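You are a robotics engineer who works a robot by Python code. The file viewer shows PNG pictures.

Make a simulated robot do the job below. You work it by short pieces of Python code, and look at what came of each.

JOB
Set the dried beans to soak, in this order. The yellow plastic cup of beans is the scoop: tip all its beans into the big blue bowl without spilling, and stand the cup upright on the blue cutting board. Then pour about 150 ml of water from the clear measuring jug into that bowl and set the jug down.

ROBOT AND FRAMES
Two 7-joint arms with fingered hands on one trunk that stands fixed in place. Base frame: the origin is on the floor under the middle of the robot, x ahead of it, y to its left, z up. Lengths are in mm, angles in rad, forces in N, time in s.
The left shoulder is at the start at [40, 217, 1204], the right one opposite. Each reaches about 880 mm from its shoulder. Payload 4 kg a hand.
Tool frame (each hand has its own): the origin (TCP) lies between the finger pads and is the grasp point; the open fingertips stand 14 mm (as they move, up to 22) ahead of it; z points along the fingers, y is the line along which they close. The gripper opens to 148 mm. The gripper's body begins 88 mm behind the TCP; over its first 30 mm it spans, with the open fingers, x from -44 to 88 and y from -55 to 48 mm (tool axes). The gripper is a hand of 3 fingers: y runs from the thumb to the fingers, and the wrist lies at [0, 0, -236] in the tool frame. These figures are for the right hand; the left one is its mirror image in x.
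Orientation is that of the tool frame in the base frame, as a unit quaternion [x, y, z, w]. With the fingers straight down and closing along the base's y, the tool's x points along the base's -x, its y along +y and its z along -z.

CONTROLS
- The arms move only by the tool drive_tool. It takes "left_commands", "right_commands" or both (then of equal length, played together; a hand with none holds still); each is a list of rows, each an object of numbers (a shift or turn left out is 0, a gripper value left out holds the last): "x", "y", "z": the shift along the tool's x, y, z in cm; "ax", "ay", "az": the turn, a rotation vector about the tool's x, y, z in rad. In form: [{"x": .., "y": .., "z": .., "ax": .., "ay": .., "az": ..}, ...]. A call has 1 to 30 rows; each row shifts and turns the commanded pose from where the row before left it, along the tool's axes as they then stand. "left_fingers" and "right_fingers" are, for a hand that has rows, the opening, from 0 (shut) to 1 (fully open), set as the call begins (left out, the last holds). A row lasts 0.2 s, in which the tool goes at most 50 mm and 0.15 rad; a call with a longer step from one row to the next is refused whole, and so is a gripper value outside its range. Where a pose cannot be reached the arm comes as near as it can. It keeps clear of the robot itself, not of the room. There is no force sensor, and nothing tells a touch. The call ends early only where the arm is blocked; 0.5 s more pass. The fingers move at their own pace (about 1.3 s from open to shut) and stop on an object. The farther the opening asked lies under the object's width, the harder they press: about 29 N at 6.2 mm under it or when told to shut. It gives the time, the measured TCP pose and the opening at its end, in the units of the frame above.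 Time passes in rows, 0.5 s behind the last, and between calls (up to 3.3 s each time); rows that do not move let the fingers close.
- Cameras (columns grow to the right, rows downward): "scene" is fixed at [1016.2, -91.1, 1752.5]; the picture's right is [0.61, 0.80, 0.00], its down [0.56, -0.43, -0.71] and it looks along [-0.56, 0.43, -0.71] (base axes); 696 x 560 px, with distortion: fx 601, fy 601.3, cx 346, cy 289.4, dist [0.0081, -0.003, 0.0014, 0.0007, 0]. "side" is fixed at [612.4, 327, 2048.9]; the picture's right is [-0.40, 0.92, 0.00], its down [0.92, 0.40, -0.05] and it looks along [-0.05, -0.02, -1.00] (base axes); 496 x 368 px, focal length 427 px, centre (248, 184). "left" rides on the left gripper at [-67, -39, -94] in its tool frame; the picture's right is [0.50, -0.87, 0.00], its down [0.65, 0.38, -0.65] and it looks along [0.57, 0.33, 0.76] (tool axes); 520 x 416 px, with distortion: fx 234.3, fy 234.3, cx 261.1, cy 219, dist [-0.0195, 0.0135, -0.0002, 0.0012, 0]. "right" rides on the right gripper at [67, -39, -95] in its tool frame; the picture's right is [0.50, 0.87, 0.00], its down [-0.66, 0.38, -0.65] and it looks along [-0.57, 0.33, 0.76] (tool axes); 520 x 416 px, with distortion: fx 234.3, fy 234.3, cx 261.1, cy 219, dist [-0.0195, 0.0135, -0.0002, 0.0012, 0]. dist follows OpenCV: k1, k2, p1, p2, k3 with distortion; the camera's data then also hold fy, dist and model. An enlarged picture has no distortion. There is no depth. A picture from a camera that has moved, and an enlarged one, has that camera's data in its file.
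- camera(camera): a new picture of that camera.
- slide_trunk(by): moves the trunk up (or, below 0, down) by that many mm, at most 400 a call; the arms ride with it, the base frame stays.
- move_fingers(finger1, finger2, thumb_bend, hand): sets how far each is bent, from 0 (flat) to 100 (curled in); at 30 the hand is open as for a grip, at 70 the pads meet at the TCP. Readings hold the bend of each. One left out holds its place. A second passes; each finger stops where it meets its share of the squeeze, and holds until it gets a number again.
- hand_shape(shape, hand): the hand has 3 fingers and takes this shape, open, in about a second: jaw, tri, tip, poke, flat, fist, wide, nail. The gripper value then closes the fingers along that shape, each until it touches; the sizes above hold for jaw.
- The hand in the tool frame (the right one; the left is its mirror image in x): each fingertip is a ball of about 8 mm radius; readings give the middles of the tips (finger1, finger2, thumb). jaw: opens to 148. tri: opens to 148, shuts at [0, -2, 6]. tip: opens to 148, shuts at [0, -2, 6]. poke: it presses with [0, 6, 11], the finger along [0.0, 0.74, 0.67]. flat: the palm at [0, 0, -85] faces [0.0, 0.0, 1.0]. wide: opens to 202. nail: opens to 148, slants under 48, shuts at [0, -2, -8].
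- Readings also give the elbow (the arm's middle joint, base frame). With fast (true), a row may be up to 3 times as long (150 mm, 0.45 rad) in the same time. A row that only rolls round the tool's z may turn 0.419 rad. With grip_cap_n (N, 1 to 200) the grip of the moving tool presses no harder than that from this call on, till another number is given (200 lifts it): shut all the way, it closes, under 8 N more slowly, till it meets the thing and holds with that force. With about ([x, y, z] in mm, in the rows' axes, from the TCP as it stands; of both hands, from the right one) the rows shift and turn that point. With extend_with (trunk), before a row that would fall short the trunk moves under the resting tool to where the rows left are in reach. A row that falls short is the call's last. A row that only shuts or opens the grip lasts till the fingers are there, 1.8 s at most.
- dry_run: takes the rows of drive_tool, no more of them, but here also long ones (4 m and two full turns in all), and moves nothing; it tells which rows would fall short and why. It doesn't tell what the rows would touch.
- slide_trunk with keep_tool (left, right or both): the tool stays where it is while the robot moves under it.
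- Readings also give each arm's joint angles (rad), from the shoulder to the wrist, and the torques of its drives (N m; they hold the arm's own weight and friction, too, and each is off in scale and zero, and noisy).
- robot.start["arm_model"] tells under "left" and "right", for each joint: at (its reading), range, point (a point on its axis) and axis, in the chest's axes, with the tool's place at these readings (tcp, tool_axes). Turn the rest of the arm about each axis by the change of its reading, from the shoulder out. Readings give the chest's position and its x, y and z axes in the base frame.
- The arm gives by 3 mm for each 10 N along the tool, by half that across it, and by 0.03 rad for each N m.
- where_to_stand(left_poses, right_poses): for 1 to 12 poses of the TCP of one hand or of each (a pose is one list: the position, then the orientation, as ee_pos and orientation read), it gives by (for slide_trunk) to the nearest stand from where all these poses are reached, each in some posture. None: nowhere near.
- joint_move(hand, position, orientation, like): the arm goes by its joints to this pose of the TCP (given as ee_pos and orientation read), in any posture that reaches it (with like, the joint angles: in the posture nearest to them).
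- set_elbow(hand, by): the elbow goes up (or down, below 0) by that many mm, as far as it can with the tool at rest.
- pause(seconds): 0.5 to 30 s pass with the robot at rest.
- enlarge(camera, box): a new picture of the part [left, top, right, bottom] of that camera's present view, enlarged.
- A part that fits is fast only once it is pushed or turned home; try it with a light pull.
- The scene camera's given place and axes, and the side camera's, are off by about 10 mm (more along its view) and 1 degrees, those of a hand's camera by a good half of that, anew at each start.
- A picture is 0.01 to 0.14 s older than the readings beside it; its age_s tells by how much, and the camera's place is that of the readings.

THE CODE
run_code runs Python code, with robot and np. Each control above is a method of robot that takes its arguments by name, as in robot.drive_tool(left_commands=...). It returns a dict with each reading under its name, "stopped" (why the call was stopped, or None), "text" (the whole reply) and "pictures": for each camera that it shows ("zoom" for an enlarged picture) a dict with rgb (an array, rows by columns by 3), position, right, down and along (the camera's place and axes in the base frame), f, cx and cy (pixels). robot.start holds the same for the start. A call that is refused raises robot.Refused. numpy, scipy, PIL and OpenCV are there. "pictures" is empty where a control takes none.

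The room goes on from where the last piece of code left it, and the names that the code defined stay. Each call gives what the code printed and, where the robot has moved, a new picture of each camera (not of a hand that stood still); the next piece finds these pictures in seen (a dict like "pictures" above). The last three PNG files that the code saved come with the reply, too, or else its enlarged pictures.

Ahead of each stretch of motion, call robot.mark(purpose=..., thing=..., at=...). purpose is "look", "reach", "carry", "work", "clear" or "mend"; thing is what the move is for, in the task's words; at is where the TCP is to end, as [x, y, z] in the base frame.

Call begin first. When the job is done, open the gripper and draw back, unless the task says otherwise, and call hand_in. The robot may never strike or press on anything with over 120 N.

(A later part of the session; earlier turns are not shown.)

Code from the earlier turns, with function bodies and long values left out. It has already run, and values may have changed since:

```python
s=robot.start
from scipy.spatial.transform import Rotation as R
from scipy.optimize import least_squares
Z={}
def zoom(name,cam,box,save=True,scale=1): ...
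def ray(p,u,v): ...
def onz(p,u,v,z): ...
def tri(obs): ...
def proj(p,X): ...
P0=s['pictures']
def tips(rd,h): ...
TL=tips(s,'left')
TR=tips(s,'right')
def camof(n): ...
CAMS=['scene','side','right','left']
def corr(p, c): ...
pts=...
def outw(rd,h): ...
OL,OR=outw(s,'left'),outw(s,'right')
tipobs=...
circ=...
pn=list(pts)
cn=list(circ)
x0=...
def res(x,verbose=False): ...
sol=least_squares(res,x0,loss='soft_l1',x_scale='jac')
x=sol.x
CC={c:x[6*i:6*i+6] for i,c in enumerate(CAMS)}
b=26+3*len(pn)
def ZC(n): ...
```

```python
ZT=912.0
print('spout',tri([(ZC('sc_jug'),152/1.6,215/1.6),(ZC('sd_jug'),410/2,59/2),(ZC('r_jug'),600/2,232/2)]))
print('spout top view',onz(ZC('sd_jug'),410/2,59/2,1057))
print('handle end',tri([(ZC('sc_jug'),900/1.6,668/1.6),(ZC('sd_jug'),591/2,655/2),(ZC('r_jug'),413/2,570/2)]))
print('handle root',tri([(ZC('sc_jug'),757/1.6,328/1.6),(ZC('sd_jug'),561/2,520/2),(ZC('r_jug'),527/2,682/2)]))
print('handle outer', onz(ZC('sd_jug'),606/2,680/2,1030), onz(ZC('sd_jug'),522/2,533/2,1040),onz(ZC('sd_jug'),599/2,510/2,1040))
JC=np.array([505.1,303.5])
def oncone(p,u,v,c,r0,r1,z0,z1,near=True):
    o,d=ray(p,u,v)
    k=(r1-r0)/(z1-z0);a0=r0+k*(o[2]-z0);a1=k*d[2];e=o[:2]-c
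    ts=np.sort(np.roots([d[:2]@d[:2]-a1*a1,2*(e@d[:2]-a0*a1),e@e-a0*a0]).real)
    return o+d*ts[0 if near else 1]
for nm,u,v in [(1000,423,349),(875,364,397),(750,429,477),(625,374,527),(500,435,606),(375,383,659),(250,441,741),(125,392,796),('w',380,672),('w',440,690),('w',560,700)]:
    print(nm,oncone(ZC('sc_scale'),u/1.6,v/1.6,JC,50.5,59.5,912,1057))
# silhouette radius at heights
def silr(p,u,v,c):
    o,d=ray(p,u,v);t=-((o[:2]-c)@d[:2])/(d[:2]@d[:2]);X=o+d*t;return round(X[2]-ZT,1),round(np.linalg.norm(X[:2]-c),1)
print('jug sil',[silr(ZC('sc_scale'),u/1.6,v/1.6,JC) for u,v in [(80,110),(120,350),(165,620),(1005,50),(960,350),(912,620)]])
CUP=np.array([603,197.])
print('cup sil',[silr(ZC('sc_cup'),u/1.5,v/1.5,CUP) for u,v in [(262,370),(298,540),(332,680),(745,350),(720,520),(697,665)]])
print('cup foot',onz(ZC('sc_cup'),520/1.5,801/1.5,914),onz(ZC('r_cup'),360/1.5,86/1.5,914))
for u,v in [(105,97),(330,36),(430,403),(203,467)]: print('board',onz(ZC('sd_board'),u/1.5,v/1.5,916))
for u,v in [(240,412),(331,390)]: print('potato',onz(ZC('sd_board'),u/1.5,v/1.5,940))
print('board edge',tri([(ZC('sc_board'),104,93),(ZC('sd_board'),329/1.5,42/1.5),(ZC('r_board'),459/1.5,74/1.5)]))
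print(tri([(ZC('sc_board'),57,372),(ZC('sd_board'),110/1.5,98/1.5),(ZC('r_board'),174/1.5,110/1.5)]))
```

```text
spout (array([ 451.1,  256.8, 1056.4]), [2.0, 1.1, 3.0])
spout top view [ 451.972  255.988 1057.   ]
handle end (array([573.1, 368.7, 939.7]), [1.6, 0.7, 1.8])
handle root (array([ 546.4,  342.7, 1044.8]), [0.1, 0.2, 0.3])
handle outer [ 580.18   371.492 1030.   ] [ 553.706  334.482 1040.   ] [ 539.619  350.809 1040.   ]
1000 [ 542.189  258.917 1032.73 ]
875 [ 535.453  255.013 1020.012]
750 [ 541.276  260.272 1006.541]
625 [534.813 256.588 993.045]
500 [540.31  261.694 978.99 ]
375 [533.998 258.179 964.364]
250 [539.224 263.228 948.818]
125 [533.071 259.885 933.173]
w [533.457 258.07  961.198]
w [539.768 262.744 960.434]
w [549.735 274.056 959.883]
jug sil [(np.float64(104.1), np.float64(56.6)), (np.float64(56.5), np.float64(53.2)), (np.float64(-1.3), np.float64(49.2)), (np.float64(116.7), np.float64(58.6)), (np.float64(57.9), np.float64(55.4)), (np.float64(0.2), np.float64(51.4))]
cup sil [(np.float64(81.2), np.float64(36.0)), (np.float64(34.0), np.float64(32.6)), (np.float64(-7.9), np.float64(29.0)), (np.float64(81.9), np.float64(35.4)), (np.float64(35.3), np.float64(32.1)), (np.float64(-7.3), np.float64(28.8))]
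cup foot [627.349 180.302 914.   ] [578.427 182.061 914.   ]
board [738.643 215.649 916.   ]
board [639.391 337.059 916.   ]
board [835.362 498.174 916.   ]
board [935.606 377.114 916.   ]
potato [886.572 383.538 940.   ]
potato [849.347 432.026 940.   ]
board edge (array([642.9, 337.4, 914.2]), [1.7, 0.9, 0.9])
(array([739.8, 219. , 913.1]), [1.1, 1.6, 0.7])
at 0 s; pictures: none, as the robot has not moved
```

```python
AM=s['arm_model']
def fk(q,h='left',chest=None,full=False):
    m=AM[h];Rm=np.eye(3);t=np.zeros(3);P=[];A=[]
    for i in range(7):
        a=np.array(m['axis'][i]);a=a/np.linalg.norm(a);p=np.array(m['point'][i])
        P.append(Rm@p+t);A.append(Rm@a)
        Ri=R.from_rotvec(a*(q[i]-m['at'][i])).as_matrix()
        t=Rm@(p-Ri@p)+t;Rm=Rm@Ri
    c=np.array(s['chest position']) if chest is None else np.array(chest)
    CA=np.array(s['chest axes']).T
    pos=c+CA@(Rm@np.array(m['tcp'])+t);Rt=CA@Rm@np.array(m['tool_axes']).T
    if full: return pos,Rt,c+np.array(P)@CA.T,np.array(A)@CA.T
    return pos,Rt
print(fk(s['left_joint angles'],full=True))
# finger joints of the left hand in its tool frame
Rl=R.from_quat(s['left_orientation']).as_matrix();pl=np.array(s['left_ee_pos'])
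def onplane(p,u,v,X0,n):
    o,d=ray(p,u,v);return o+d*((X0-o)@n)/(d@n)
n=Rl@np.array([0.5,0.866,0])
for nm,u,v,off in [('tipend',591,452,0),('dist joint',572,366,9),('knuckle',542,255,11),('base',472,98,0),('knuckle out',585,228,0),('dist out',612,345,0),('prox in',478,170,0)]:
    for sg in ([1,-1] if off else [1]):
        X=onplane(ZC('sc_lh'),u,v,pl+n*off*sg,n);T=Rl.T@(X-pl);print(nm,sg,'r',round(T[:2]@np.array([-.866,.5]),1),'z',T[2].round(1))
zoom('sd_wrist','side',[340,0,496,150],scale=1.6)
zoom('sc_wrist','scene',[0,0,280,200],scale=1.4)
def toolR(az,pitch,roll=0):
    # z at azimuth az, pitched down; tool x down at roll 0
    a,b=np.radians([az,pitch]);zz=np.array([np.cos(a)*np.cos(b),np.sin(a)*np.cos(b),-np.sin(b)]);yy=np.array([-np.sin(a),np.cos(a),0]);xx=np.cross(yy,zz)
    return np.stack([xx,yy,zz],1)@R.from_rotvec([0,0,np.radians(roll)]).as_matrix()
def rows_from(p0,R0,poses):
    rows=[]
    for p,Rm in poses:
        d=R0.T@(np.array(p)-p0)/10;rv=R.from_matrix(R0.T@Rm).as_rotvec()
        rows.append(dict(x=float(d[0]),y=float(d[1]),z=float(d[2]),ax=float(rv[0]),ay=float(rv[1]),az=float(rv[2])));p0,R0=np.array(p),Rm
    return rows
r=robot.dry_run(left_commands=rows_from(pl,Rl,[([480,250,1150],toolR(35,40)),([500,160,1000],toolR(35,10)),([587,219,967],toolR(35,10))]))
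print(r)
```

```text
(array([ 394.599,  434.103, 1346.583]), array([[-1.   , -0.002,  0.003],
       [-0.002,  1.   ,  0.002],
       [-0.003,  0.002, -1.   ]]), array([[  40.375,  146.009, 1203.612],
       [  40.362,  216.11 , 1203.686],
       [  57.625,  276.443, 1293.447],
       [ 127.436,  411.775, 1501.029],
       [ 209.067,  430.598, 1543.325],
       [ 393.9  ,  433.8  , 1582.289],
       [ 394.013,  433.854, 1527.288]]), array([[ 0.   , -1.   , -0.   ],
       [ 0.982,  0.   , -0.189],
       [-0.158, -0.55 , -0.82 ],
       [ 0.106,  0.816, -0.568],
       [-0.978, -0.017, -0.206],
       [-0.627,  0.598,  0.499],
       [-0.003, -0.002,  1.   ]]))
tipend 1 r 84.9 z 14.4
dist joint 1 r 74.0 z -6.9
dist joint -1 r 78.5 z -16.1
knuckle 1 r 61.0 z -38.1
knuckle -1 r 66.9 z -48.4
base 1 r 39.5 z -84.6
knuckle out 1 r 75.8 z -53.2
dist out 1 r 87.5 z -20.2
prox in 1 r 42.9 z -64.7
{'stopped': None, 'text': 'left hand would fall short: row 2, 3 (row 2: joint 2, 5 at its end (1 is at the shoulder); short by 155.0 mm and 0.454 rad; another posture of the arm reaches the last pose; with extend_with the robot looks for a place from which the rows are in reach)\nleft fingertips at the last pose, as now bent (base frame): [[576.0, 261.0, 1037.0], [556.0, 247.0, 898.0], [636.0, 154.0, 967.0]]', 'left hand would fall short': 'row 2, 3 (row 2: joint 2, 5 at its end (1 is at the shoulder); short by 155.0 mm and 0.454 rad; another posture of the arm reaches the last pose; with extend_with the robot looks for a place from which the rows are in reach)', 'left fingertips at the last pose, as now bent (base frame)': [[576.0, 261.0, 1037.0], [556.0, 247.0, 898.0], [636.0, 154.0, 967.0]], 'pictures': {}}
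at 0 s; pictures: scene, side, sd_wrist.png, sc_wrist.png
```

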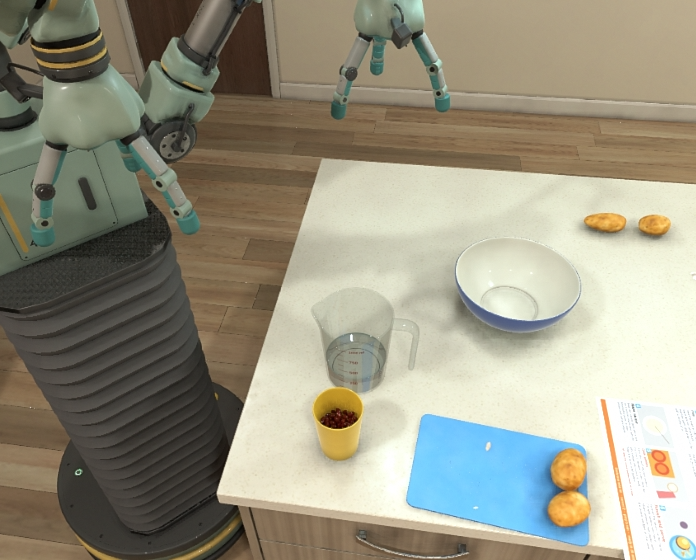

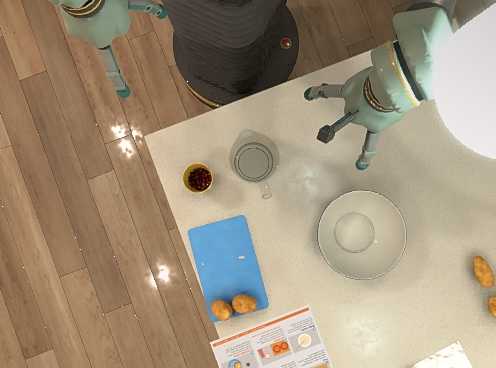

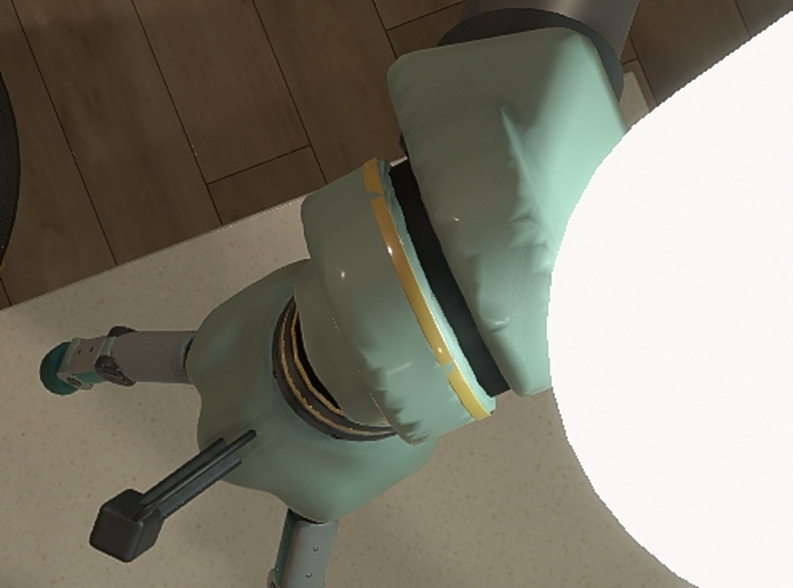

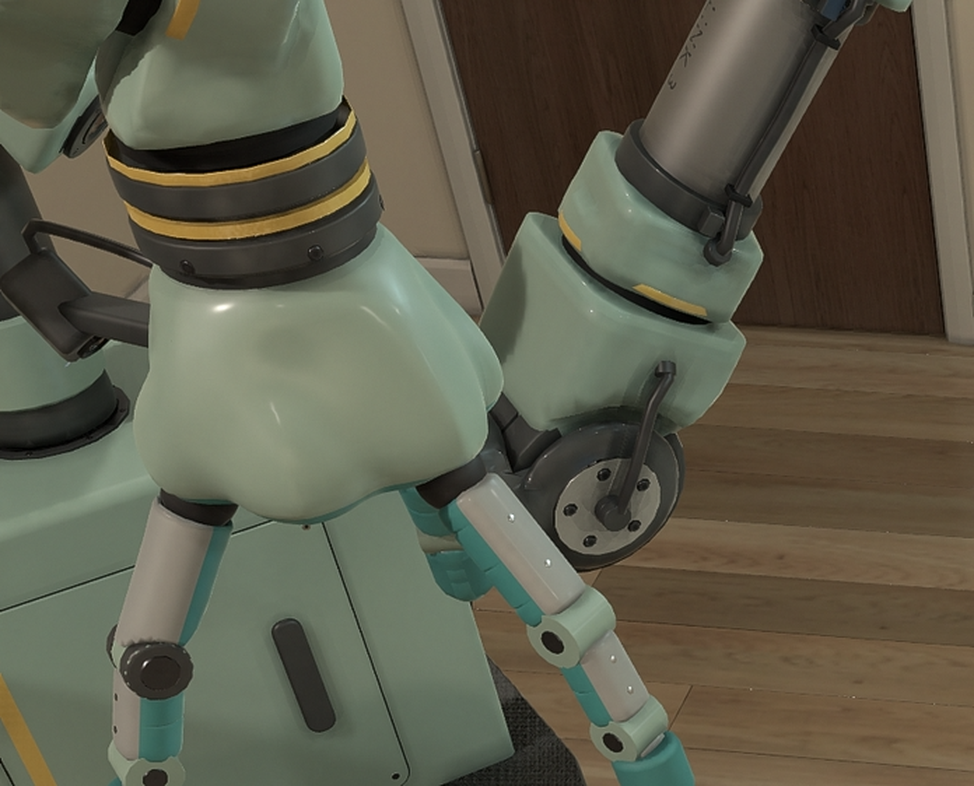

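```python
LO,HI=np.array(AM['left']['range']).T
_m=AM['left'];_A=np.array(_m['axis']);_A/=np.linalg.norm(_A,axis=1)[:,None];_P=np.array(_m['point']);_at=np.array(_m['at'])
_K=[np.array([[0,-a[2],a[1]],[a[2],0,-a[0]],[-a[1],a[0],0]]) for a in _A];_K2=[k@k for k in _K]
CH0=np.array(s['chest position']);CA0=np.array(s['chest axes']).T;_T=np.array(_m['tool_axes']).T;_tcp=np.array(_m['tcp'])
def fkf(q,dz=0):
    Rm=CA0.copy();t=CH0+[0,0,dz];P=np.zeros((7,3));A=np.zeros((7,3))
    for i in range(7):
        P[i]=Rm@_P[i]+t;A[i]=Rm@_A[i];d=q[i]-_at[i]
        Ri=np.eye(3)+np.sin(d)*_K[i]+(1-np.cos(d))*_K2[i]
        t=Rm@(_P[i]-Ri@_P[i])+t;Rm=Rm@Ri
    return Rm@_tcp+t,Rm@_T,P,A
def swivel(P):
    u=P[5]-P[1];u/=np.linalg.norm(u);up=np.array([0,0,1.])-u[2]*u;up/=np.linalg.norm(up);lf=np.cross(up,u);e=P[3]-P[1]
    return np.degrees(np.arctan2(e@lf,e@up))   # 0 up, 90 left, 180 down
def jac(p,P,A): return np.vstack([np.cross(A,p-P).T/300,A.T])
def ik(p,Rm,q0,dz=0,sw=None,it=80,lim=True):
    q=np.array(q0,float)
    for k in range(it):
        pp,RR,P,A=fkf(q,dz);e=np.r_[(np.array(p)-pp)/300,R.from_matrix(Rm@RR.T).as_rotvec()];J=jac(pp,P,A)
        if sw is not None:
            s0=swivel(P);g=np.zeros(7)
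            for j in range(4):
                q2=q.copy();q2[j]+=1e-4;g[j]=np.radians((swivel(fkf(q2,dz)[2])-s0+180)%360-180)/1e-4
            e=np.r_[e,np.radians((sw-s0+180)%360-180)];J=np.vstack([J,g])
        n=np.linalg.norm(e)
        if n<1e-3:return q,True
        dq=J.T@np.linalg.solve(J@J.T+1e-3*np.eye(len(e)),e);dq*=min(1,.4/np.abs(dq).max());q=q+dq
        if lim:q=np.clip(q,LO,HI)
    return q,False
q0=np.array(s['left_joint angles']);_,_,P,A=fkf(q0)
print('wrist px',proj(ZC('sd_wrist'),[P[5]+A[5]*t for t in(-50,0,25,50)])*1.6)
_,_,PR,AR=fk(s['right_joint angles'],'right',full=True)
def seg(a,b,r,n=6): return [np.r_[a+(b-a)*t,r] for t in np.linspace(0,1,n)]
RH=np.array(seg(PR[1],PR[3],55)+seg(PR[3],PR[5],50)+seg(PR[5],np.array(s['right_ee_pos'])+[0,0,100],55)+[np.r_[t,14] for t in TR])
def armsph(q,dz=0):
    p,Rm,P,A=fkf(q,dz)
    return np.array(seg(P[1],P[3],50)[2:]+seg(P[3],P[5],45,8)+[np.r_[P[5]+A[5]*35,48]]+seg(P[5],p-Rm[:,2]*150,40,3)+[np.r_[p-Rm[:,2]*110,50],np.r_[p+Rm@[-70,-41,-100],20]])
def dcyl(S,c,r,z0,z1):
    a=np.linalg.norm(S[:,:2]-c,axis=1)-r;b=np.maximum(z0-S[:,2],S[:,2]-z1)
    return (np.hypot(np.maximum(a,0),np.maximum(b,0))+np.minimum(np.maximum(a,b),0)-S[:,3]).min()
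def dcounter(S):
    e=S[:,:2]-[559,5.6];a=np.maximum(-(e@[.706,.708]),0);b=np.maximum(-(e@[-.708,.706]),0)
    return (np.sqrt(a*a+b*b+np.maximum(S[:,2]-ZT,0)**2)-S[:,3]).min()
def djug(S): return min(dcyl(S,JC,60,ZT,1057),dcyl(S,np.array([461,264]),13,1030,1057),dcyl(S,np.array([571,365]),16,935,1050))
BOWL=np.array([565,621.5])
def clear(q,dz=0):
    S=armsph(q,dz);r=RH+[0,0,dz,0]
    return dict(jug=round(djug(S)),ctr=round(dcounter(S)),bowl=round(dcyl(S,BOWL,110,ZT,1002)),rh=round((np.linalg.norm(S[:,None,:3]-r[None,:,:3],axis=2)-S[:,None,3]-r[None,:,3]).min()))
rng=np.random.default_rng(0)
def postures(p,Rm,dz,sws,n=10):
    for sw in sws:
        out=[]
        for k in range(n):
            qq=rng.uniform(LO,HI);qq[:4]=[rng.uniform(0,2),rng.uniform(0,1),rng.uniform(-2,0) ,1.3]
            q,ok=ik(p,Rm,qq,dz,sw,it=40)
            if ok and all(np.abs(q-o).max()>.1 for o in out): out.append(q)
        for q in out: print(' sw',sw,q.round(2),'elbow',fkf(q,dz)[2][3].round(),clear(q,dz))
Rg=toolR(38,10);pg=np.r_[CUP,967]+Rg@[0,27,-6]
print('grasp',pg);postures(pg,Rg,0,[20,45,70,100,130,160])
Rb=toolR(42,10);pb=np.array([748,299,972])+Rb@[0,27,-6]
print('board',pb);postures(pb,Rb,0,[0,20,45,70,130,160,180])
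```

```text
wrist px [[293.885 335.257]
 [458.612 254.786]
 [547.338 211.442]
 [640.754 165.807]]
grasp [581.721 214.638 968.042]
 sw 45 [ 1.69  0.14 -2.47  1.88  2.79  2.49  0.13] elbow [ 405.  248. 1225.] {'jug': 46, 'ctr': 25, 'bowl': 319, 'rh': 159}
 sw 45 [ 1.69  0.14 -2.47  1.88  1.61 -2.49 -1.05] elbow [ 405.  248. 1225.] {'jug': 46, 'ctr': 25, 'bowl': 319, 'rh': 159}
 sw 130 [ 0.69  0.34 -1.05  1.88  1.53  2.42 -1.2 ] elbow [278. 314. 942.] {'jug': 46, 'ctr': -20, 'bowl': 261, 'rh': 274}
 sw 160 [ 0.42  0.1  -0.61  1.88  1.58  1.87 -1.19] elbow [211. 234. 880.] {'jug': 46, 'ctr': 25, 'bowl': 319, 'rh': 274}
board [725.542 315.111 973.042]
 sw 45 [ 1.63  0.27 -2.43  1.31  1.04 -1.76 -1.82] elbow [ 398.  296. 1202.] {'jug': 1, 'ctr': 30, 'bowl': 227, 'rh': 203}
 sw 70 [ 1.44  0.41 -1.99  1.31  2.72  1.9  -0.11] elbow [ 381.  337. 1145.] {'jug': -27, 'ctr': 30, 'bowl': 220, 'rh': 256}
 sw 70 [ 1.44  0.41 -1.99  1.31  0.8  -1.9  -2.03] elbow [ 381.  337. 1145.] {'jug': -27, 'ctr': 30, 'bowl': 220, 'rh': 256}
 sw 130 [ 0.87  0.33 -0.87  1.31  2.06  1.72 -0.72] elbow [321. 314. 990.] {'jug': -12, 'ctr': 28, 'bowl': 227, 'rh': 271}
 sw 130 [ 0.87  0.33 -0.87  1.31 -0.03 -1.72 -2.8 ] elbow [321. 314. 990.] {'jug': -12, 'ctr': 28, 'bowl': 227, 'rh': 298}
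 sw 160 [ 0.7   0.11 -0.39  1.31  1.87  1.42 -0.87] elbow [296. 246. 943.] {'jug': 17, 'ctr': -15, 'bowl': 227, 'rh': 275}
 sw 180 [ 0.66 -0.07 -0.09  1.31  1.76  1.18 -0.94] elbow [287. 189. 934.] {'jug': 29, 'ctr': 2, 'bowl': 227, 'rh': 276}
 sw 180 [ 0.66 -0.07 -0.09  1.31 -0.73 -1.18  2.85] elbow [287. 189. 934.] {'jug': 33, 'ctr': 2, 'bowl': 227, 'rh': 298}
at 0 s; pictures: none, as the robot has not moved
```

```python
qd=np.array([0.42,0.1,-0.61,1.88,1.58,1.87,-1.19])
def scan(p,Rm,dz,sws,q=qd):
    for sw in sws:
        q2,ok=ik(p,Rm,q,dz,sw)
        if ok: q=q2;print('  sw',sw,q.round(2),'elbow',fkf(q,dz)[2][3].round(),clear(q,dz))
        else: print('  sw',sw,'no')
for dz in (0,120):
  for az,pt in [(35,12),(42,15)]:
    Rg=toolR(az,pt);pg=np.r_[CUP,967]+Rg@[0,27,-6]
    print('grasp',dz,az,pt);scan(pg,Rg,dz,[175,160,145,130,115,100])
    print('pre');scan(pg-Rg[:,2]*70,Rg,dz,[175,160,145,130])
  for az,pt in [(42,12),(50,15)]:
    Rb=toolR(az,pt);pb=np.array([748,295,972])+Rb@[0,27,-6]
    print('board',dz,az,pt);scan(pb,Rb,dz,[175,160,145,130,115,100])
```

```text
grasp 0 35 12
  sw 175 [ 0.32 -0.05 -0.4   1.93  1.69  1.59 -1.26] elbow [181. 186. 867.] {'jug': 40, 'ctr': 29, 'bowl': 313, 'rh': 268}
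  sw 160 [ 0.41  0.11 -0.59  1.93  1.66  1.85 -1.23] elbow [209. 241. 879.] {'jug': 40, 'ctr': 29, 'bowl': 313, 'rh': 267}
  sw 145 [ 0.53  0.26 -0.8   1.93  1.65  2.1  -1.21] elbow [240. 288. 905.] {'jug': 40, 'ctr': -25, 'bowl': 306, 'rh': 266}
  sw 130 [ 0.69  0.37 -1.03  1.93  1.63  2.36 -1.18] elbow [274. 325. 943.] {'jug': 40, 'ctr': -19, 'bowl': 256, 'rh': 266}
  sw 115 [ 0.87  0.45 -1.29  1.93  1.63  2.61 -1.16] elbow [307. 348. 990.] {'jug': 40, 'ctr': 28, 'bowl': 216, 'rh': 265}
  sw 100 [ 1.08  0.47 -1.56  1.93  1.64  2.84 -1.11] elbow [ 339.  356. 1044.] {'jug': 40, 'ctr': 29, 'bowl': 192, 'rh': 264}
pre
  sw 175 [ 0.26 -0.07 -0.56  2.08  1.49  1.8  -1.38] elbow [159. 173. 860.] {'jug': 90, 'ctr': 44, 'bowl': 362, 'rh': 257}
  sw 160 [ 0.38  0.08 -0.74  2.08  1.42  2.11 -1.42] elbow [197. 226. 872.] {'jug': 90, 'ctr': 44, 'bowl': 362, 'rh': 257}
  sw 145 [ 0.53  0.21 -0.93  2.08  1.31  2.46 -1.5 ] elbow [238. 269. 900.] {'jug': 90, 'ctr': -10, 'bowl': 321, 'rh': 257}
  sw 130 no
grasp 0 42 15
  sw 175 [ 0.39 -0.09 -0.43  1.86  1.54  1.79 -1.3 ] elbow [203. 170. 879.] {'jug': 51, 'ctr': 35, 'bowl': 324, 'rh': 254}
  sw 160 [ 0.48  0.07 -0.62  1.86  1.52  2.06 -1.31] elbow [231. 223. 891.] {'jug': 51, 'ctr': 28, 'bowl': 324, 'rh': 255}
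  sw 145 [ 0.6   0.2  -0.82  1.86  1.49  2.35 -1.33] elbow [262. 268. 916.] {'jug': 51, 'ctr': -26, 'bowl': 306, 'rh': 255}
  sw 130 [ 0.75  0.31 -1.05  1.86  1.44  2.65 -1.38] elbow [294. 303. 954.] {'jug': 51, 'ctr': -8, 'bowl': 258, 'rh': 257}
  sw 115 no
  sw 100 no
pre
  sw 175 [ 0.35 -0.14 -0.58  1.98  1.32  2.01 -1.45] elbow [187. 149. 875.] {'jug': 104, 'ctr': 54, 'bowl': 377, 'rh': 246}
  sw 160 [ 0.47  0.01 -0.76  1.98  1.23  2.35 -1.55] elbow [225. 199. 887.] {'jug': 104, 'ctr': 49, 'bowl': 377, 'rh': 246}
  sw 145 [ 0.61  0.14 -0.95  1.98  1.02  2.81 -1.78] elbow [264. 241. 915.] {'jug': 103, 'ctr': -9, 'bowl': 325, 'rh': 246}
  sw 130 no
board 0 42 12
  sw 175 [ 0.68 -0.03 -0.16  1.32  1.81  1.28 -0.97] elbow [292. 202. 938.] {'jug': 31, 'ctr': 2, 'bowl': 231, 'rh': 268}
  sw 160 [ 0.71  0.11 -0.39  1.32  1.89  1.46 -0.91] elbow [300. 244. 946.] {'jug': 19, 'ctr': -13, 'bowl': 231, 'rh': 267}
  sw 145 [ 0.78  0.23 -0.62  1.32  1.98  1.62 -0.84] elbow [311. 282. 966.] {'jug': 3, 'ctr': 4, 'bowl': 231, 'rh': 265}
  sw 130 [ 0.88  0.33 -0.87  1.32  2.09  1.75 -0.75] elbow [324. 313. 994.] {'jug': -11, 'ctr': 32, 'bowl': 231, 'rh': 263}
  sw 115 [ 1.01  0.41 -1.14  1.32  2.22  1.85 -0.63] elbow [ 339.  336. 1029.] {'jug': -27, 'ctr': 34, 'bowl': 206, 'rh': 260}
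  sw 100 [ 1.15  0.45 -1.42  1.32  2.38  1.91 -0.48] elbow [ 355.  347. 1068.] {'jug': -37, 'ctr': 34, 'bowl': 195, 'rh': 257}
board 0 50 15
  sw 175 [ 0.76 -0.06 -0.19  1.19  1.68  1.47 -0.94] elbow [313. 188. 961.] {'jug': 47, 'ctr': 16, 'bowl': 245, 'rh': 249}
  sw 160 [ 0.8   0.06 -0.42  1.19  1.79  1.64 -0.91] elbow [322. 225. 969.] {'jug': 31, 'ctr': 8, 'bowl': 245, 'rh': 248}
  sw 145 [ 0.86  0.17 -0.65  1.19  1.91  1.79 -0.86] elbow [332. 259. 986.] {'jug': 10, 'ctr': 24, 'bowl': 245, 'rh': 247}
  sw 130 [ 0.96  0.26 -0.9   1.19  2.05  1.92 -0.78] elbow [ 344.  286. 1012.] {'jug': -11, 'ctr': 40, 'bowl': 241, 'rh': 246}
  sw 115 [ 1.07  0.32 -1.16  1.19  2.21  2.   -0.67] elbow [ 357.  306. 1043.] {'jug': -25, 'ctr': 40, 'bowl': 221, 'rh': 243}
  sw 100 [ 1.2   0.36 -1.44  1.19  2.41  2.04 -0.53] elbow [ 370.  316. 1079.] {'jug': -31, 'ctr': 40, 'bowl': 214, 'rh': 241}
grasp 120 35 12
  sw 175 [ 0.21 -0.02 -0.42  1.64  1.64  1.34 -0.79] elbow [143. 197. 972.] {'jug': 40, 'ctr': 29, 'bowl': 313, 'rh': 345}
  sw 160 [ 0.29  0.13 -0.63  1.64  1.66  1.58 -0.77] elbow [168. 245. 981.] {'jug': 40, 'ctr': 29, 'bowl': 313, 'rh': 363}
  sw 145 [ 0.4   0.25 -0.85  1.64  1.69  1.81 -0.74] elbow [ 200.  284. 1001.] {'jug': 40, 'ctr': 29, 'bowl': 313, 'rh': 369}
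  sw 130 [ 0.55  0.34 -1.09  1.64  1.74  2.03 -0.7 ] elbow [ 236.  314. 1030.] {'jug': 40, 'ctr': 29, 'bowl': 291, 'rh': 357}
  sw 115 [ 0.72  0.4  -1.36  1.64  1.8   2.23 -0.65] elbow [ 274.  331. 1065.] {'jug': 40, 'ctr': 29, 'bowl': 258, 'rh': 342}
  sw 100 [ 0.9   0.41 -1.63  1.64  1.89  2.39 -0.56] elbow [ 310.  335. 1106.] {'jug': 40, 'ctr': 29, 'bowl': 243, 'rh': 324}
pre
  sw 175 [ 0.13 -0.01 -0.58  1.81  1.5   1.57 -0.89] elbow [113. 197. 965.] {'jug': 90, 'ctr': 44, 'bowl': 362, 'rh': 345}
  sw 160 [ 0.24  0.13 -0.78  1.81  1.5   1.85 -0.91] elbow [149. 243. 975.] {'jug': 90, 'ctr': 44, 'bowl': 362, 'rh': 362}
  sw 145 [ 0.39  0.24 -1.    1.81  1.49  2.12 -0.93] elbow [191. 279. 996.] {'jug': 90, 'ctr': 44, 'bowl': 347, 'rh': 368}
  sw 130 [ 0.55  0.32 -1.24  1.81  1.47  2.41 -0.97] elbow [ 235.  304. 1026.] {'jug': 90, 'ctr': 44, 'bowl': 298, 'rh': 357}
grasp 120 42 15
  sw 175 [ 0.27 -0.05 -0.45  1.58  1.55  1.55 -0.84] elbow [165. 183. 981.] {'jug': 51, 'ctr': 35, 'bowl': 324, 'rh': 340}
  sw 160 [ 0.36  0.08 -0.66  1.58  1.59  1.79 -0.84] elbow [191. 228. 990.] {'jug': 51, 'ctr': 35, 'bowl': 324, 'rh': 357}
  sw 145 [ 0.47  0.2  -0.88  1.58  1.64  2.03 -0.83] elbow [ 222.  266. 1010.] {'jug': 51, 'ctr': 35, 'bowl': 324, 'rh': 358}
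  sw 130 [ 0.61  0.29 -1.12  1.58  1.69  2.25 -0.8 ] elbow [ 257.  294. 1038.] {'jug': 51, 'ctr': 35, 'bowl': 292, 'rh': 346}
  sw 115 [ 0.77  0.34 -1.38  1.59  1.77  2.44 -0.75] elbow [ 292.  310. 1074.] {'jug': 51, 'ctr': 35, 'bowl': 263, 'rh': 331}
  sw 100 [ 0.95  0.35 -1.64  1.59  1.89  2.58 -0.65] elbow [ 326.  313. 1115.] {'jug': 52, 'ctr': 35, 'bowl': 253, 'rh': 313}
pre
  sw 175 [ 0.22 -0.07 -0.61  1.73  1.4   1.79 -0.97] elbow [143. 174. 974.] {'jug': 104, 'ctr': 54, 'bowl': 377, 'rh': 336}
  sw 160 [ 0.33  0.06 -0.81  1.73  1.4   2.08 -1.02] elbow [179. 218. 984.] {'jug': 104, 'ctr': 54, 'bowl': 377, 'rh': 353}
  sw 145 [ 0.47  0.17 -1.02  1.73  1.38  2.37 -1.07] elbow [ 219.  252. 1006.] {'jug': 104, 'ctr': 54, 'bowl': 346, 'rh': 355}
  sw 130 [ 0.63  0.24 -1.25  1.73  1.32  2.71 -1.17] elbow [ 260.  276. 1037.] {'jug': 103, 'ctr': 54, 'bowl': 302, 'rh': 343}
board 120 42 12
  sw 175 [ 0.63 -0.03 -0.17  0.97  1.64  1.07 -0.48] elbow [ 279.  199. 1046.] {'jug': 33, 'ctr': 34, 'bowl': 231, 'rh': 324}
  sw 160 [ 0.66  0.07 -0.41  0.97  1.78  1.22 -0.46] elbow [ 286.  229. 1052.] {'jug': 21, 'ctr': 34, 'bowl': 231, 'rh': 325}
  sw 145 [ 0.71  0.16 -0.66  0.97  1.91  1.36 -0.41] elbow [ 296.  256. 1064.] {'jug': 9, 'ctr': 34, 'bowl': 231, 'rh': 323}
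  sw 130 [ 0.79  0.23 -0.91  0.97  2.05  1.48 -0.35] elbow [ 310.  278. 1083.] {'jug': -1, 'ctr': 34, 'bowl': 231, 'rh': 319}
  sw 115 [ 0.88  0.29 -1.18  0.97  2.2   1.57 -0.27] elbow [ 325.  293. 1106.] {'jug': -9, 'ctr': 34, 'bowl': 231, 'rh': 312}
  sw 100 [ 0.99  0.31 -1.45  0.97  2.37  1.64 -0.16] elbow [ 341.  300. 1131.] {'jug': -10, 'ctr': 34, 'bowl': 231, 'rh': 303}
board 120 50 15
  sw 175 [ 0.73 -0.07 -0.2   0.81  1.58  1.27 -0.46] elbow [ 305.  184. 1072.] {'jug': 50, 'ctr': 40, 'bowl': 245, 'rh': 308}
  sw 160 [ 0.76  0.01 -0.44  0.81  1.74  1.4  -0.45] elbow [ 311.  208. 1077.] {'jug': 37, 'ctr': 40, 'bowl': 245, 'rh': 309}
  sw 145 [ 0.81  0.09 -0.69  0.81  1.91  1.51 -0.42] elbow [ 320.  229. 1087.] {'jug': 24, 'ctr': 40, 'bowl': 245, 'rh': 307}
  sw 130 [ 0.87  0.15 -0.94  0.81  2.08  1.61 -0.36] elbow [ 331.  247. 1103.] {'jug': 15, 'ctr': 40, 'bowl': 245, 'rh': 303}
  sw 115 [ 0.95  0.19 -1.2   0.81  2.27  1.68 -0.29] elbow [ 343.  259. 1121.] {'jug': 11, 'ctr': 40, 'bowl': 245, 'rh': 297}
  sw 100 [ 1.04  0.21 -1.47  0.81  2.46  1.72 -0.19] elbow [ 355.  264. 1143.] {'jug': 14, 'ctr': 40, 'bowl': 245, 'rh': 287}
at 0 s; pictures: none, as the robot has not moved
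```

```python
from scipy.spatial.transform import Slerp
def lerp(a,b,n):
    sl=Slerp([0,1],R.from_matrix([a[1],b[1]]))
    return [(np.array(a[0])+(np.array(b[0])-np.array(a[0]))*t,sl(t).as_matrix()) for t in np.arange(1,n+1)/n]
def cup_pose(c,az,pitch=20,h=50,y0=-27,z0=6):
    Rm=toolR(az,pitch);return np.array(c,float)+[0,0,h]-Rm@[0,y0,z0],Rm
def track(q,poses,dz):
    w=dict(jug=999,ctr=999,bowl=999,rh=999);mg=9;okk=True
    for p,Rm in poses:
        q,ok=ik(p,Rm,q,dz,it=15);okk&=ok;c=clear(q,dz);w={k:min(w[k],c[k]) for k in w};mg=min(mg,(q-LO).min(),(HI-q).min())
    P=fkf(q,dz)[2]
    return q,f"ok={okk} q={q.round(2)} sw={swivel(P):.0f} elbow={P[3].round()} {w} margin={mg:.2f}"
G=cup_pose([603,197,ZT],38);PRE=(G[0]-G[1][:,2]*80,G[1]);HIGH=(PRE[0]+[0,20,170],toolR(30,20))
UP=(G[0]+[0,0,185],G[1]);OV=(np.array([590,570,1130.]),toolR(35,20));PO=(np.array([585,590,1055.]),toolR(35,10,-135));MID=(np.array([590,580,1070.]),toolR(35,15,-70))
B=cup_pose([752,292,917],52);BU=(B[0]+[0,0,150],B[1])
for name,dz,qs,sw in [('down',90,qd,150),('down',120,qd,140),('down',90,qd,170),('up+',0,[1.69,.14,-2.4,1.88,2.7,2.49,.13],60),('up-',0,[1.69,.14,-2.4,1.88,1.61,-2.49,-1.05],60),('down-',90,[.4,.1,-.6,1.7,-.3,-1.8,-2.9],150)]:
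    q,ok=ik(*HIGH,qs,dz,sw);print(name,dz,sw,ok,q.round(2));prev=HIGH
    for nm,K in [('pre',PRE),('grasp',G),('up',UP),('over',OV),('mid',MID),('pour',PO),('mid',MID),('over',OV),('bu',BU),('board',B),('back',(B[0]-B[1][:,2]*70,B[1]))]:
        q,t=track(q,lerp(prev,K,8),dz);prev=K;print('   ',nm,t)
```

```text
4.  500. 1381.] {'jug': 49, 'ctr': 151, 'bowl': 88, 'rh': 321} margin=0.00
    pour ok=False q=[ 1.9   0.84 -2.57  1.88 -2.86  1.52  3.  ] sw=49 elbow=[ 290.  478. 1381.] {'jug': 23, 'ctr': 134, 'bowl': 89, 'rh': 308} margin=0.00
    mid ok=False q=[ 1.93  0.93 -2.57  1.86 -2.86  1.41  1.74] sw=51 elbow=[ 265.  500. 1381.] {'jug': 26, 'ctr': 143, 'bowl': 89, 'rh': 310} margin=0.00
    over ok=False q=[ 2.08  1.09 -2.57  1.89 -2.86  1.29  0.22] sw=59 elbow=[ 213.  532. 1392.] {'jug': 57, 'ctr': 156, 'bowl': 91, 'rh': 324} margin=0.00
    bu ok=False q=[ 1.75  0.15 -2.5   1.17 -2.7   1.64  0.18] sw=39 elbow=[ 402.  254. 1364.] {'jug': 64, 'ctr': 195, 'bowl': 138, 'rh': 153} margin=0.00
    board ok=True q=[ 1.37  0.06 -2.48  0.75 -2.76  1.48  0.27] sw=41 elbow=[ 393.  219. 1226.] {'jug': 56, 'ctr': 45, 'bowl': 251, 'rh': 159} margin=0.07
    back ok=True q=[ 1.5   0.02 -2.53  1.08 -2.78  1.71  0.34] sw=39 elbow=[ 403.  206. 1273.] {'jug': 61, 'ctr': 48, 'bowl': 256, 'rh': 180} margin=0.03
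down 90 170 True [ 0.52 -0.09 -0.49  2.31  1.42  2.36 -2.06]
    pre ok=True q=[ 0.39  0.13 -0.84  1.93  1.45  2.27 -1.27] sw=155 elbow=[196. 240. 963.] {'jug': 91, 'ctr': 54, 'bowl': 370, 'rh': 174} margin=0.24
    grasp ok=True q=[ 0.51  0.27 -0.88  1.74  1.76  2.1  -0.97] sw=142 elbow=[233. 290. 991.] {'jug': 42, 'ctr': 33, 'bowl': 309, 'rh': 307} margin=0.55
    up ok=True q=[ 0.68  0.08 -0.57  2.03  1.47  2.44 -1.81] sw=157 elbow=[ 289.  228. 1025.] {'jug': 42, 'ctr': 36, 'bowl': 304, 'rh': 158} margin=0.42
    over ok=True q=[ 0.41  0.81 -0.02  1.85  2.79  1.47 -1.25] sw=137 elbow=[ 167.  481. 1075.] {'jug': 68, 'ctr': 66, 'bowl': 116, 'rh': 168} margin=0.07
    mid ok=True q=[ 0.39  0.28  0.48  1.76  2.79  1.09 -0.54] sw=177 elbow=[197. 332. 983.] {'jug': 90, 'ctr': 25, 'bowl': 47, 'rh': 375} margin=0.07
    pour ok=False q=[0.35 0.24 0.54 1.71 2.86 0.86 0.6 ] sw=179 elbow=[185. 319. 973.] {'jug': 87, 'ctr': 24, 'bowl': 22, 'rh': 366} margin=0.00
    mid ok=True q=[0.27 0.65 0.11 1.76 2.72 1.14 0.04] sw=144 elbow=[ 146.  439. 1023.] {'jug': 91, 'ctr': 23, 'bowl': 25, 'rh': 382} margin=0.00
    over ok=False q=[ 0.52  1.1  -0.42  1.85  2.86  1.42 -0.83] sw=112 elbow=[ 151.  536. 1154.] {'jug': 100, 'ctr': 76, 'bowl': 56, 'rh': 377} margin=0.00
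    bu ok=True q=[ 1.08  0.25 -0.88  1.21  2.09  2.09 -0.97] sw=130 elbow=[ 366.  285. 1140.] {'jug': 55, 'ctr': 157, 'bowl': 120, 'rh': 178} margin=0.13
    board ok=True q=[ 0.92  0.15 -0.89  0.88  2.14  1.7  -0.52] sw=132 elbow=[ 341.  249. 1087.] {'jug': 11, 'ctr': 45, 'bowl': 251, 'rh': 194} margin=0.56
    back ok=True q=[ 0.88  0.16 -0.96  1.16  1.98  2.06 -0.74] sw=132 elbow=[ 331.  251. 1074.] {'jug': 14, 'ctr': 48, 'bowl': 256, 'rh': 286} margin=0.56
up+ 0 60 False [ 2.1   0.38 -2.02  2.32  2.86  2.59 -0.28]
    pre ok=True q=[ 1.72  0.15 -2.23  2.09  2.7   2.81 -0.16] sw=58 elbow=[ 404.  249. 1239.] {'jug': 91, 'ctr': 68, 'bowl': 329, 'rh': 60} margin=0.00
    grasp ok=True q=[ 1.58  0.35 -2.14  1.92  2.64  2.53 -0.2 ] sw=65 elbow=[ 393.  316. 1191.] {'jug': 42, 'ctr': 40, 'bowl': 256, 'rh': 153} margin=0.08
    up ok=True q=[ 1.94  0.42 -1.95  2.05  2.86  2.61 -0.49] sw=67 elbow=[ 366.  340. 1318.] {'jug': 42, 'ctr': 63, 'bowl': 266, 'rh': 37} margin=0.00
    over ok=False q=[ 1.31  1.32 -1.23  1.91  2.86  1.48 -0.67] sw=96 elbow=[ 157.  563. 1183.] {'jug': 70, 'ctr': 215, 'bowl': 143, 'rh': 55} margin=0.00
    mid ok=False q=[ 0.63  1.21 -0.6   1.86  2.85  1.36  0.56] sw=104 elbow=[ 145.  552. 1101.] {'jug': 94, 'ctr': 136, 'bowl': 47, 'rh': 335} margin=0.00
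    pour ok=True q=[ 0.33  1.   -0.17  1.84  2.72  1.24  1.53] sw=120 elbow=[ 133.  521. 1022.] {'jug': 90, 'ctr': 60, 'bowl': 22, 'rh': 378} margin=0.03
    mid ok=True q=[ 0.64  1.22 -0.63  1.86  2.85  1.36  0.58] sw=103 elbow=[ 145.  553. 1104.] {'jug': 91, 'ctr': 74, 'bowl': 25, 'rh': 373} margin=0.01
    over ok=False q=[ 0.69  1.07 -0.31  1.89  2.86  1.64 -1.14] sw=123 elbow=[ 178.  533. 1081.] {'jug': 100, 'ctr': 119, 'bowl': 58, 'rh': 341} margin=0.00
    bu ok=True q=[ 1.24  0.27 -0.91  1.26  2.1   2.26 -1.16] sw=127 elbow=[ 385.  292. 1104.] {'jug': 25, 'ctr': 110, 'bowl': 120, 'rh': 99} margin=0.09
    board ok=True q=[ 1.01  0.23 -0.91  1.12  2.13  1.96 -0.79] sw=130 elbow=[ 355.  278. 1026.] {'jug': -18, 'ctr': 45, 'bowl': 231, 'rh': 115} margin=0.63
    back ok=True q=[ 1.01  0.23 -1.    1.34  1.93  2.34 -1.02] sw=127 elbow=[ 356.  273. 1027.] {'jug': -8, 'ctr': 48, 'bowl': 244, 'rh': 203} margin=0.52
up- 0 60 True [ 2.09  0.38 -2.03  2.31  1.96 -2.57 -1.33]
    pre ok=True q=[ 1.8   0.09 -2.34  2.09  1.91 -2.54 -0.93] sw=50 elbow=[ 401.  226. 1266.] {'jug': 91, 'ctr': 68, 'bowl': 364, 'rh': 68} margin=0.21
    grasp ok=True q=[ 1.61  0.33 -2.19  1.92  1.51 -2.48 -1.32] sw=63 elbow=[ 395.  310. 1201.] {'jug': 42, 'ctr': 40, 'bowl': 266, 'rh': 129} margin=0.24
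    up ok=True q=[ 1.99  0.4  -2.01  2.05  1.82 -2.51 -1.52] sw=64 elbow=[ 362.  335. 1332.] {'jug': 42, 'ctr': 63, 'bowl': 276, 'rh': 61} margin=0.35
    over ok=True q=[ 1.81  1.32 -1.83  1.88  0.79 -1.38 -2.84] sw=86 elbow=[ 157.  563. 1223.] {'jug': 68, 'ctr': 206, 'bowl': 116, 'rh': 81} margin=0.16
    mid ok=True q=[ 1.51  1.33 -1.73  1.86  0.48 -1.32 -1.44] sw=81 elbow=[ 156.  564. 1191.] {'jug': 94, 'ctr': 136, 'bowl': 47, 'rh': 346} margin=0.32
    pour ok=True q=[ 1.29  1.34 -1.59  1.84  0.29 -1.3  -0.21] sw=80 elbow=[ 148.  565. 1172.] {'jug': 90, 'ctr': 112, 'bowl': 22, 'rh': 377} margin=0.65
    mid ok=True q=[ 1.51  1.33 -1.74  1.86  0.48 -1.32 -1.44] sw=81 elbow=[ 156.  564. 1192.] {'jug': 91, 'ctr': 115, 'bowl': 25, 'rh': 376} margin=0.65
    over ok=True q=[ 1.81  1.32 -1.84  1.88  0.79 -1.38 -2.84] sw=86 elbow=[ 157.  563. 1224.] {'jug': 99, 'ctr': 145, 'bowl': 56, 'rh': 339} margin=0.16
    bu ok=True q=[ 1.67  0.37 -1.78  1.26  1.25 -2.13 -2.21] sw=79 elbow=[ 390.  321. 1233.] {'jug': 62, 'ctr': 195, 'bowl': 120, 'rh': 120} margin=0.30
    board ok=True q=[ 1.44  0.31 -1.88  1.12  1.05 -1.94 -2.11] sw=75 elbow=[ 393.  300. 1149.] {'jug': 9, 'ctr': 45, 'bowl': 244, 'rh': 137} margin=0.68
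    back ok=True q=[ 1.46  0.3  -1.82  1.34  1.26 -2.3  -1.87] sw=80 elbow=[ 395.  295. 1156.] {'jug': 12, 'ctr': 48, 'bowl': 244, 'rh': 212} margin=0.56
down- 90 150 False [ 0.67  0.14 -0.72  2.31  0.66 -2.86  3.  ]
    pre ok=False q=[ 0.18 -0.13 -0.51  1.93 -0.54 -1.76  3.  ] sw=-179 elbow=[132. 156. 944.] {'jug': 91, 'ctr': 68, 'bowl': 370, 'rh': 174} margin=0.00
    grasp ok=True q=[ 0.28 -0.05 -0.4   1.74 -0.5  -1.58  3.  ] sw=176 elbow=[167. 185. 951.] {'jug': 42, 'ctr': 40, 'bowl': 315, 'rh': 323} margin=0.00
    up ok=True q=[ 0.54 -0.22 -0.28  2.03 -0.32 -1.94  2.62] sw=-178 elbow=[ 248.  127. 1005.] {'jug': 42, 'ctr': 63, 'bowl': 315, 'rh': 161} margin=0.05
    over ok=True q=[ 0.47  0.47  0.31  1.85  0.42 -1.49  2.28] sw=165 elbow=[ 211.  391. 1020.] {'jug': 68, 'ctr': 37, 'bowl': 116, 'rh': 170} margin=0.26
    mid ok=True q=[ 0.52  0.1   0.71  1.76  0.28 -1.08  2.82] sw=-164 elbow=[240. 271. 991.] {'jug': 70, 'ctr': 33, 'bowl': 47, 'rh': 351} margin=0.18
    pour ok=True q=[ 0.89 -0.16  1.34  1.71  0.55 -1.01  3.  ] sw=-121 elbow=[ 328.  187. 1069.] {'jug': 43, 'ctr': 41, 'bowl': 22, 'rh': 295} margin=0.00
    mid ok=True q=[ 0.67 -0.05  0.94  1.76  0.32 -1.08  2.48] sw=-146 elbow=[ 283.  224. 1019.] {'jug': 45, 'ctr': 64, 'bowl': 25, 'rh': 299} margin=0.07
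    over ok=True q=[ 0.57  0.26  0.51  1.85  0.35 -1.47  1.97] sw=-176 elbow=[ 250.  325. 1013.] {'jug': 64, 'ctr': 47, 'bowl': 56, 'rh': 330} margin=0.39
    bu ok=True q=[ 0.88 -0.26  0.16  1.21 -0.8  -1.39  2.77] sw=-163 elbow=[ 333.  125. 1092.] {'jug': 38, 'ctr': 52, 'bowl': 120, 'rh': 205} margin=0.14
    board ok=False q=[ 0.79 -0.29  0.35  0.88 -1.25 -1.06  3.  ] sw=-152 elbow=[ 312.  123. 1066.] {'jug': 68, 'ctr': 45, 'bowl': 251, 'rh': 223} margin=0.00
    back ok=False q=[ 0.67 -0.4   0.25  1.16 -1.16 -1.18  2.97] sw=-151 elbow=[ 273.   80. 1045.] {'jug': 61, 'ctr': 48, 'bowl': 256, 'rh': 289} margin=0.00
at 0 s; pictures: none, as the robot has not moved
```

```python
qm=np.array([2.0,0.38,-2.03,2.1,1.8,-2.4,-1.33])
def jpath(qa,qb,show=False):
    pa,pb=fkf(qa)[0],fkf(qb)[0];dev=0;zmin=9e9;zw=0;w=dict(jug=999,ctr=999,bowl=999,rh=999)
    for t in np.linspace(0,1,21):
        q=qa+(qb-qa)*t;p,Rm,P,A=fkf(q);u=np.clip((p-pa)@(pb-pa)/((pb-pa)@(pb-pa)),0,1);dev=max(dev,np.linalg.norm(p-pa-u*(pb-pa)));zmin=min(zmin,p[2]);zw=max(zw,P[5][2])
        c=clear(q);w={k:min(w[k],c[k]) for k in w}
        if show and round(t*20)%2==0: print(round(t,2),p.round(),'z',Rm[:,2].round(2),'wr',P[5].round(),'el',P[3].round())
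    return f'dev={dev:.0f} zmin={zmin:.0f} wristmax={zw:.0f} {w}'
for p,az,pt,sw in [((520,185,1165),30,20,60),((520,200,1130),25,30,65),((540,260,1170),15,30,70),((560,260,1170),5,30,70),((580,280,1180),0,30,70),((560,220,1150),10,40,65),((600,250,1150),0,35,70),((520,165,1060),38,20,60)]:
    q,ok=ik(p,toolR(az,pt),qm,0,sw);print(p,az,pt,ok,q.round(2),jpath(q0,q))
q,ok=ik((560,260,1170),toolR(5,30),qm,0,70);jpath(q0,q,True)
```

```text
(520, 185, 1165) 30 20 True [ 2.1   0.37 -2.01  2.31  2.   -2.59 -1.32] dev=242 zmin=1074 wristmax=1582 {'jug': 40, 'ctr': 184, 'bowl': 138, 'rh': 56}
(520, 200, 1130) 25 30 True [ 2.07  0.52 -2.    2.35  1.74 -2.25 -1.69] dev=209 zmin=1087 wristmax=1582 {'jug': 52, 'ctr': 195, 'bowl': 154, 'rh': 69}
(540, 260, 1170) 15 30 True [ 2.24  0.82 -2.08  2.35  1.4  -1.78 -2.31] dev=160 zmin=1162 wristmax=1582 {'jug': 108, 'ctr': 236, 'bowl': 195, 'rh': 99}
(560, 260, 1170) 5 30 True [ 2.3   0.89 -2.18  2.3   1.2  -1.43 -2.61] dev=142 zmin=1170 wristmax=1582 {'jug': 114, 'ctr': 235, 'bowl': 192, 'rh': 128}
(580, 280, 1180) 0 30 True [ 2.38  0.95 -2.29  2.2   1.14 -1.16 -2.86] dev=142 zmin=1180 wristmax=1582 {'jug': 124, 'ctr': 233, 'bowl': 186, 'rh': 147}
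(560, 220, 1150) 10 40 True [ 2.27  0.71 -2.13  2.19  1.48 -1.5  -2.53] dev=166 zmin=1148 wristmax=1582 {'jug': 111, 'ctr': 232, 'bowl': 177, 'rh': 72}
(600, 250, 1150) 0 35 True [ 2.22  0.86 -2.15  2.11  1.22 -1.21 -2.87] dev=158 zmin=1150 wristmax=1582 {'jug': 103, 'ctr': 222, 'bowl': 169, 'rh': 136}
(520, 165, 1060) 38 20 False [ 1.76  0.01 -2.13  2.01  2.86 -2.86  0.75] dev=342 zmin=848 wristmax=1582 {'jug': -74, 'ctr': -20, 'bowl': -44, 'rh': 95}
0.0 [ 395.  434. 1347.] z [ 0.  0. -1.] wr [ 394.  434. 1582.] el [ 127.  412. 1501.]
0.1 [ 379.  496. 1327.] z [ 0.28 -0.16 -0.95] wr [ 314.  534. 1551.] el [  55.  465. 1472.]
0.2 [ 387.  528. 1300.] z [ 0.55 -0.33 -0.77] wr [ 257.  606. 1482.] el [   2.  511. 1418.]
0.3 [ 417.  537. 1280.] z [ 0.76 -0.44 -0.48] wr [ 238.  640. 1394.] el [ -21.  545. 1352.]
0.4 [ 463.  528. 1268.] z [ 0.87 -0.45 -0.18] wr [ 257.  635. 1311.] el [ -14.  569. 1286.]
0.5 [ 516.  500. 1258.] z [ 0.92 -0.39  0.02] wr [ 299.  593. 1253.] el [  21.  581. 1234.]
0.6 [ 569.  447. 1246.] z [ 0.94 -0.33  0.08] wr [ 347.  525. 1227.] el [  74.  581. 1205.]
0.7 [ 606.  370. 1229.] z [ 0.95 -0.31 -0.  ] wr [ 382.  442. 1229.] el [ 134.  570. 1205.]
0.8 [ 615.  293. 1205.] z [ 0.94 -0.28 -0.18] wr [ 393.  360. 1248.] el [ 189.  550. 1235.]
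0.9 [ 596.  249. 1179.] z [ 0.91 -0.18 -0.39] wr [ 383.  291. 1270.] el [ 225.  521. 1288.]
1.0 [ 560.  260. 1170.] z [ 0.86  0.08 -0.5 ] wr [ 357.  242. 1288.] el [ 237.  485. 1356.]
at 0 s; pictures: none, as the robot has not moved
```

```python
def pose(rd): return np.array(rd['left_ee_pos'],float),R.from_quat(rd['left_orientation']).as_matrix()
def show(rd):
    q=np.array(rd['left_joint angles']);P=fkf(q,rd['chest position'][2]-CH0[2])[2]
    print('t',rd['time_s'],'stopped',rd['stopped'],'pos',rd['left_ee_pos'],'quat',rd['left_orientation'],'open',rd['left_opening'],'bend',rd['left_bend'],'\n tips',rd['left_fingertips'],'\n q',q,'sw',round(swivel(P)),'elbow',rd['left_elbow'],'chest',rd['chest position'],'\n tq',rd['left_joint torques'],clear(q,rd['chest position'][2]-CH0[2]))
T1=(np.array([545,240,1165.]),toolR(15,30))
q1,ok=ik(*T1,qm,0,65);print(ok,q1,jpath(q0,q1))
robot.mark(purpose='reach',thing='yellow plastic cup',at=G[0].round().tolist())
rd=robot.joint_move(hand='left',position=T1[0].tolist(),orientation=R.from_matrix(T1[1]).as_quat().tolist(),like=q1.tolist())
print(rd['text']);show(rd)
if rd['stopped'] is None:
    rd=robot.move_fingers(hand='left',finger1=50.5,finger2=54.5);show(rd)
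```

```text
True [ 2.262  0.728 -2.136  2.332  1.394 -1.751 -2.234] dev=160 zmin=1154 wristmax=1582 {'jug': 102, 'ctr': 229, 'bowl': 185, 'rh': 84}
time_s: 7.4
left_ee_pos: [545.5, 239.1, 1164.2]
left_orientation: [-0.112, 0.858, 0.066, 0.497]
left_opening: 148.0
left_shape: jaw
left_bend: [30.0, 30.0, 30.0]
left_fingertips: [[-70.6, 41.1, 5.9], [70.8, 41.5, 6.3], [0.2, -82.1, 5.6]]
left_joint angles: [2.274, 0.721, -2.14, 2.346, 1.405, -1.765, -2.213]
left_joint torques: [14.31, -6.2, 3.92, -1.82, -0.5, -0.79, -0.1]
left_elbow: [272.5, 436.2, 1378.4]
right_ee_pos: [453.4, 30.0, 1364.2]
right_orientation: [0.0, 1.0, -0.001, -0.001]
right_opening: 148.0
right_shape: jaw
right_bend: [30.0, 30.0, 30.0]
right_fingertips: [[70.8, 41.0, 5.9], [-71.3, 41.1, 5.6], [-0.4, -81.8, 6.1]]
right_joint angles: [2.459, -0.094, -1.897, 0.764, -1.684, 2.543, 1.44]
right_joint torques: [13.0, 6.28, 2.51, -3.2, 0.03, -0.02, 0.21]
right_elbow: [273.1, -153.7, 1476.2]
trunk travel left (down, up): [-375.0, 131.0]
chest position: [3.6, 3.4, 1203.7]
chest axes: [[1.0, 0.0, -0.004], [0.0, 1.0, -0.0014], [0.004, 0.0014, 1.0]]
t 7.4 stopped None pos [545.5, 239.1, 1164.2] quat [-0.112, 0.858, 0.066, 0.497] open 148.0 bend [30.0, 30.0, 30.0] 
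 tips [[-70.6, 41.1, 5.9], [70.8, 41.5, 6.3], [0.2, -82.1, 5.6]] 
 q [ 2.274  0.721 -2.14   2.346  1.405 -1.765 -2.213] sw 64 elbow [272.5, 436.2, 1378.4] chest [3.6, 3.4, 1203.7] 
 tq [14.31, -6.2, 3.92, -1.82, -0.5, -0.79, -0.1] {'jug': 120, 'ctr': 261, 'bowl': 334, 'rh': 83}
t 8.9 stopped None pos [545.5, 239.1, 1164.4] quat [-0.113, 0.858, 0.066, 0.497] open 97.7 bend [49.0, 52.0, 32.0] 
 tips [[-40.1, 22.6, 6.8], [35.0, 20.8, 6.8], [0.2, -82.1, 5.6]] 
 q [ 2.274  0.721 -2.14   2.346  1.405 -1.765 -2.213] sw 64 elbow [272.5, 436.2, 1378.4] chest [3.6, 3.4, 1203.7] 
 tq [13.74, -5.18, 3.66, -1.93, -0.53, -0.71, -0.22] {'jug': 120, 'ctr': 261, 'bowl': 334, 'rh': 83}
at 9 s; pictures: scene, left, side
```

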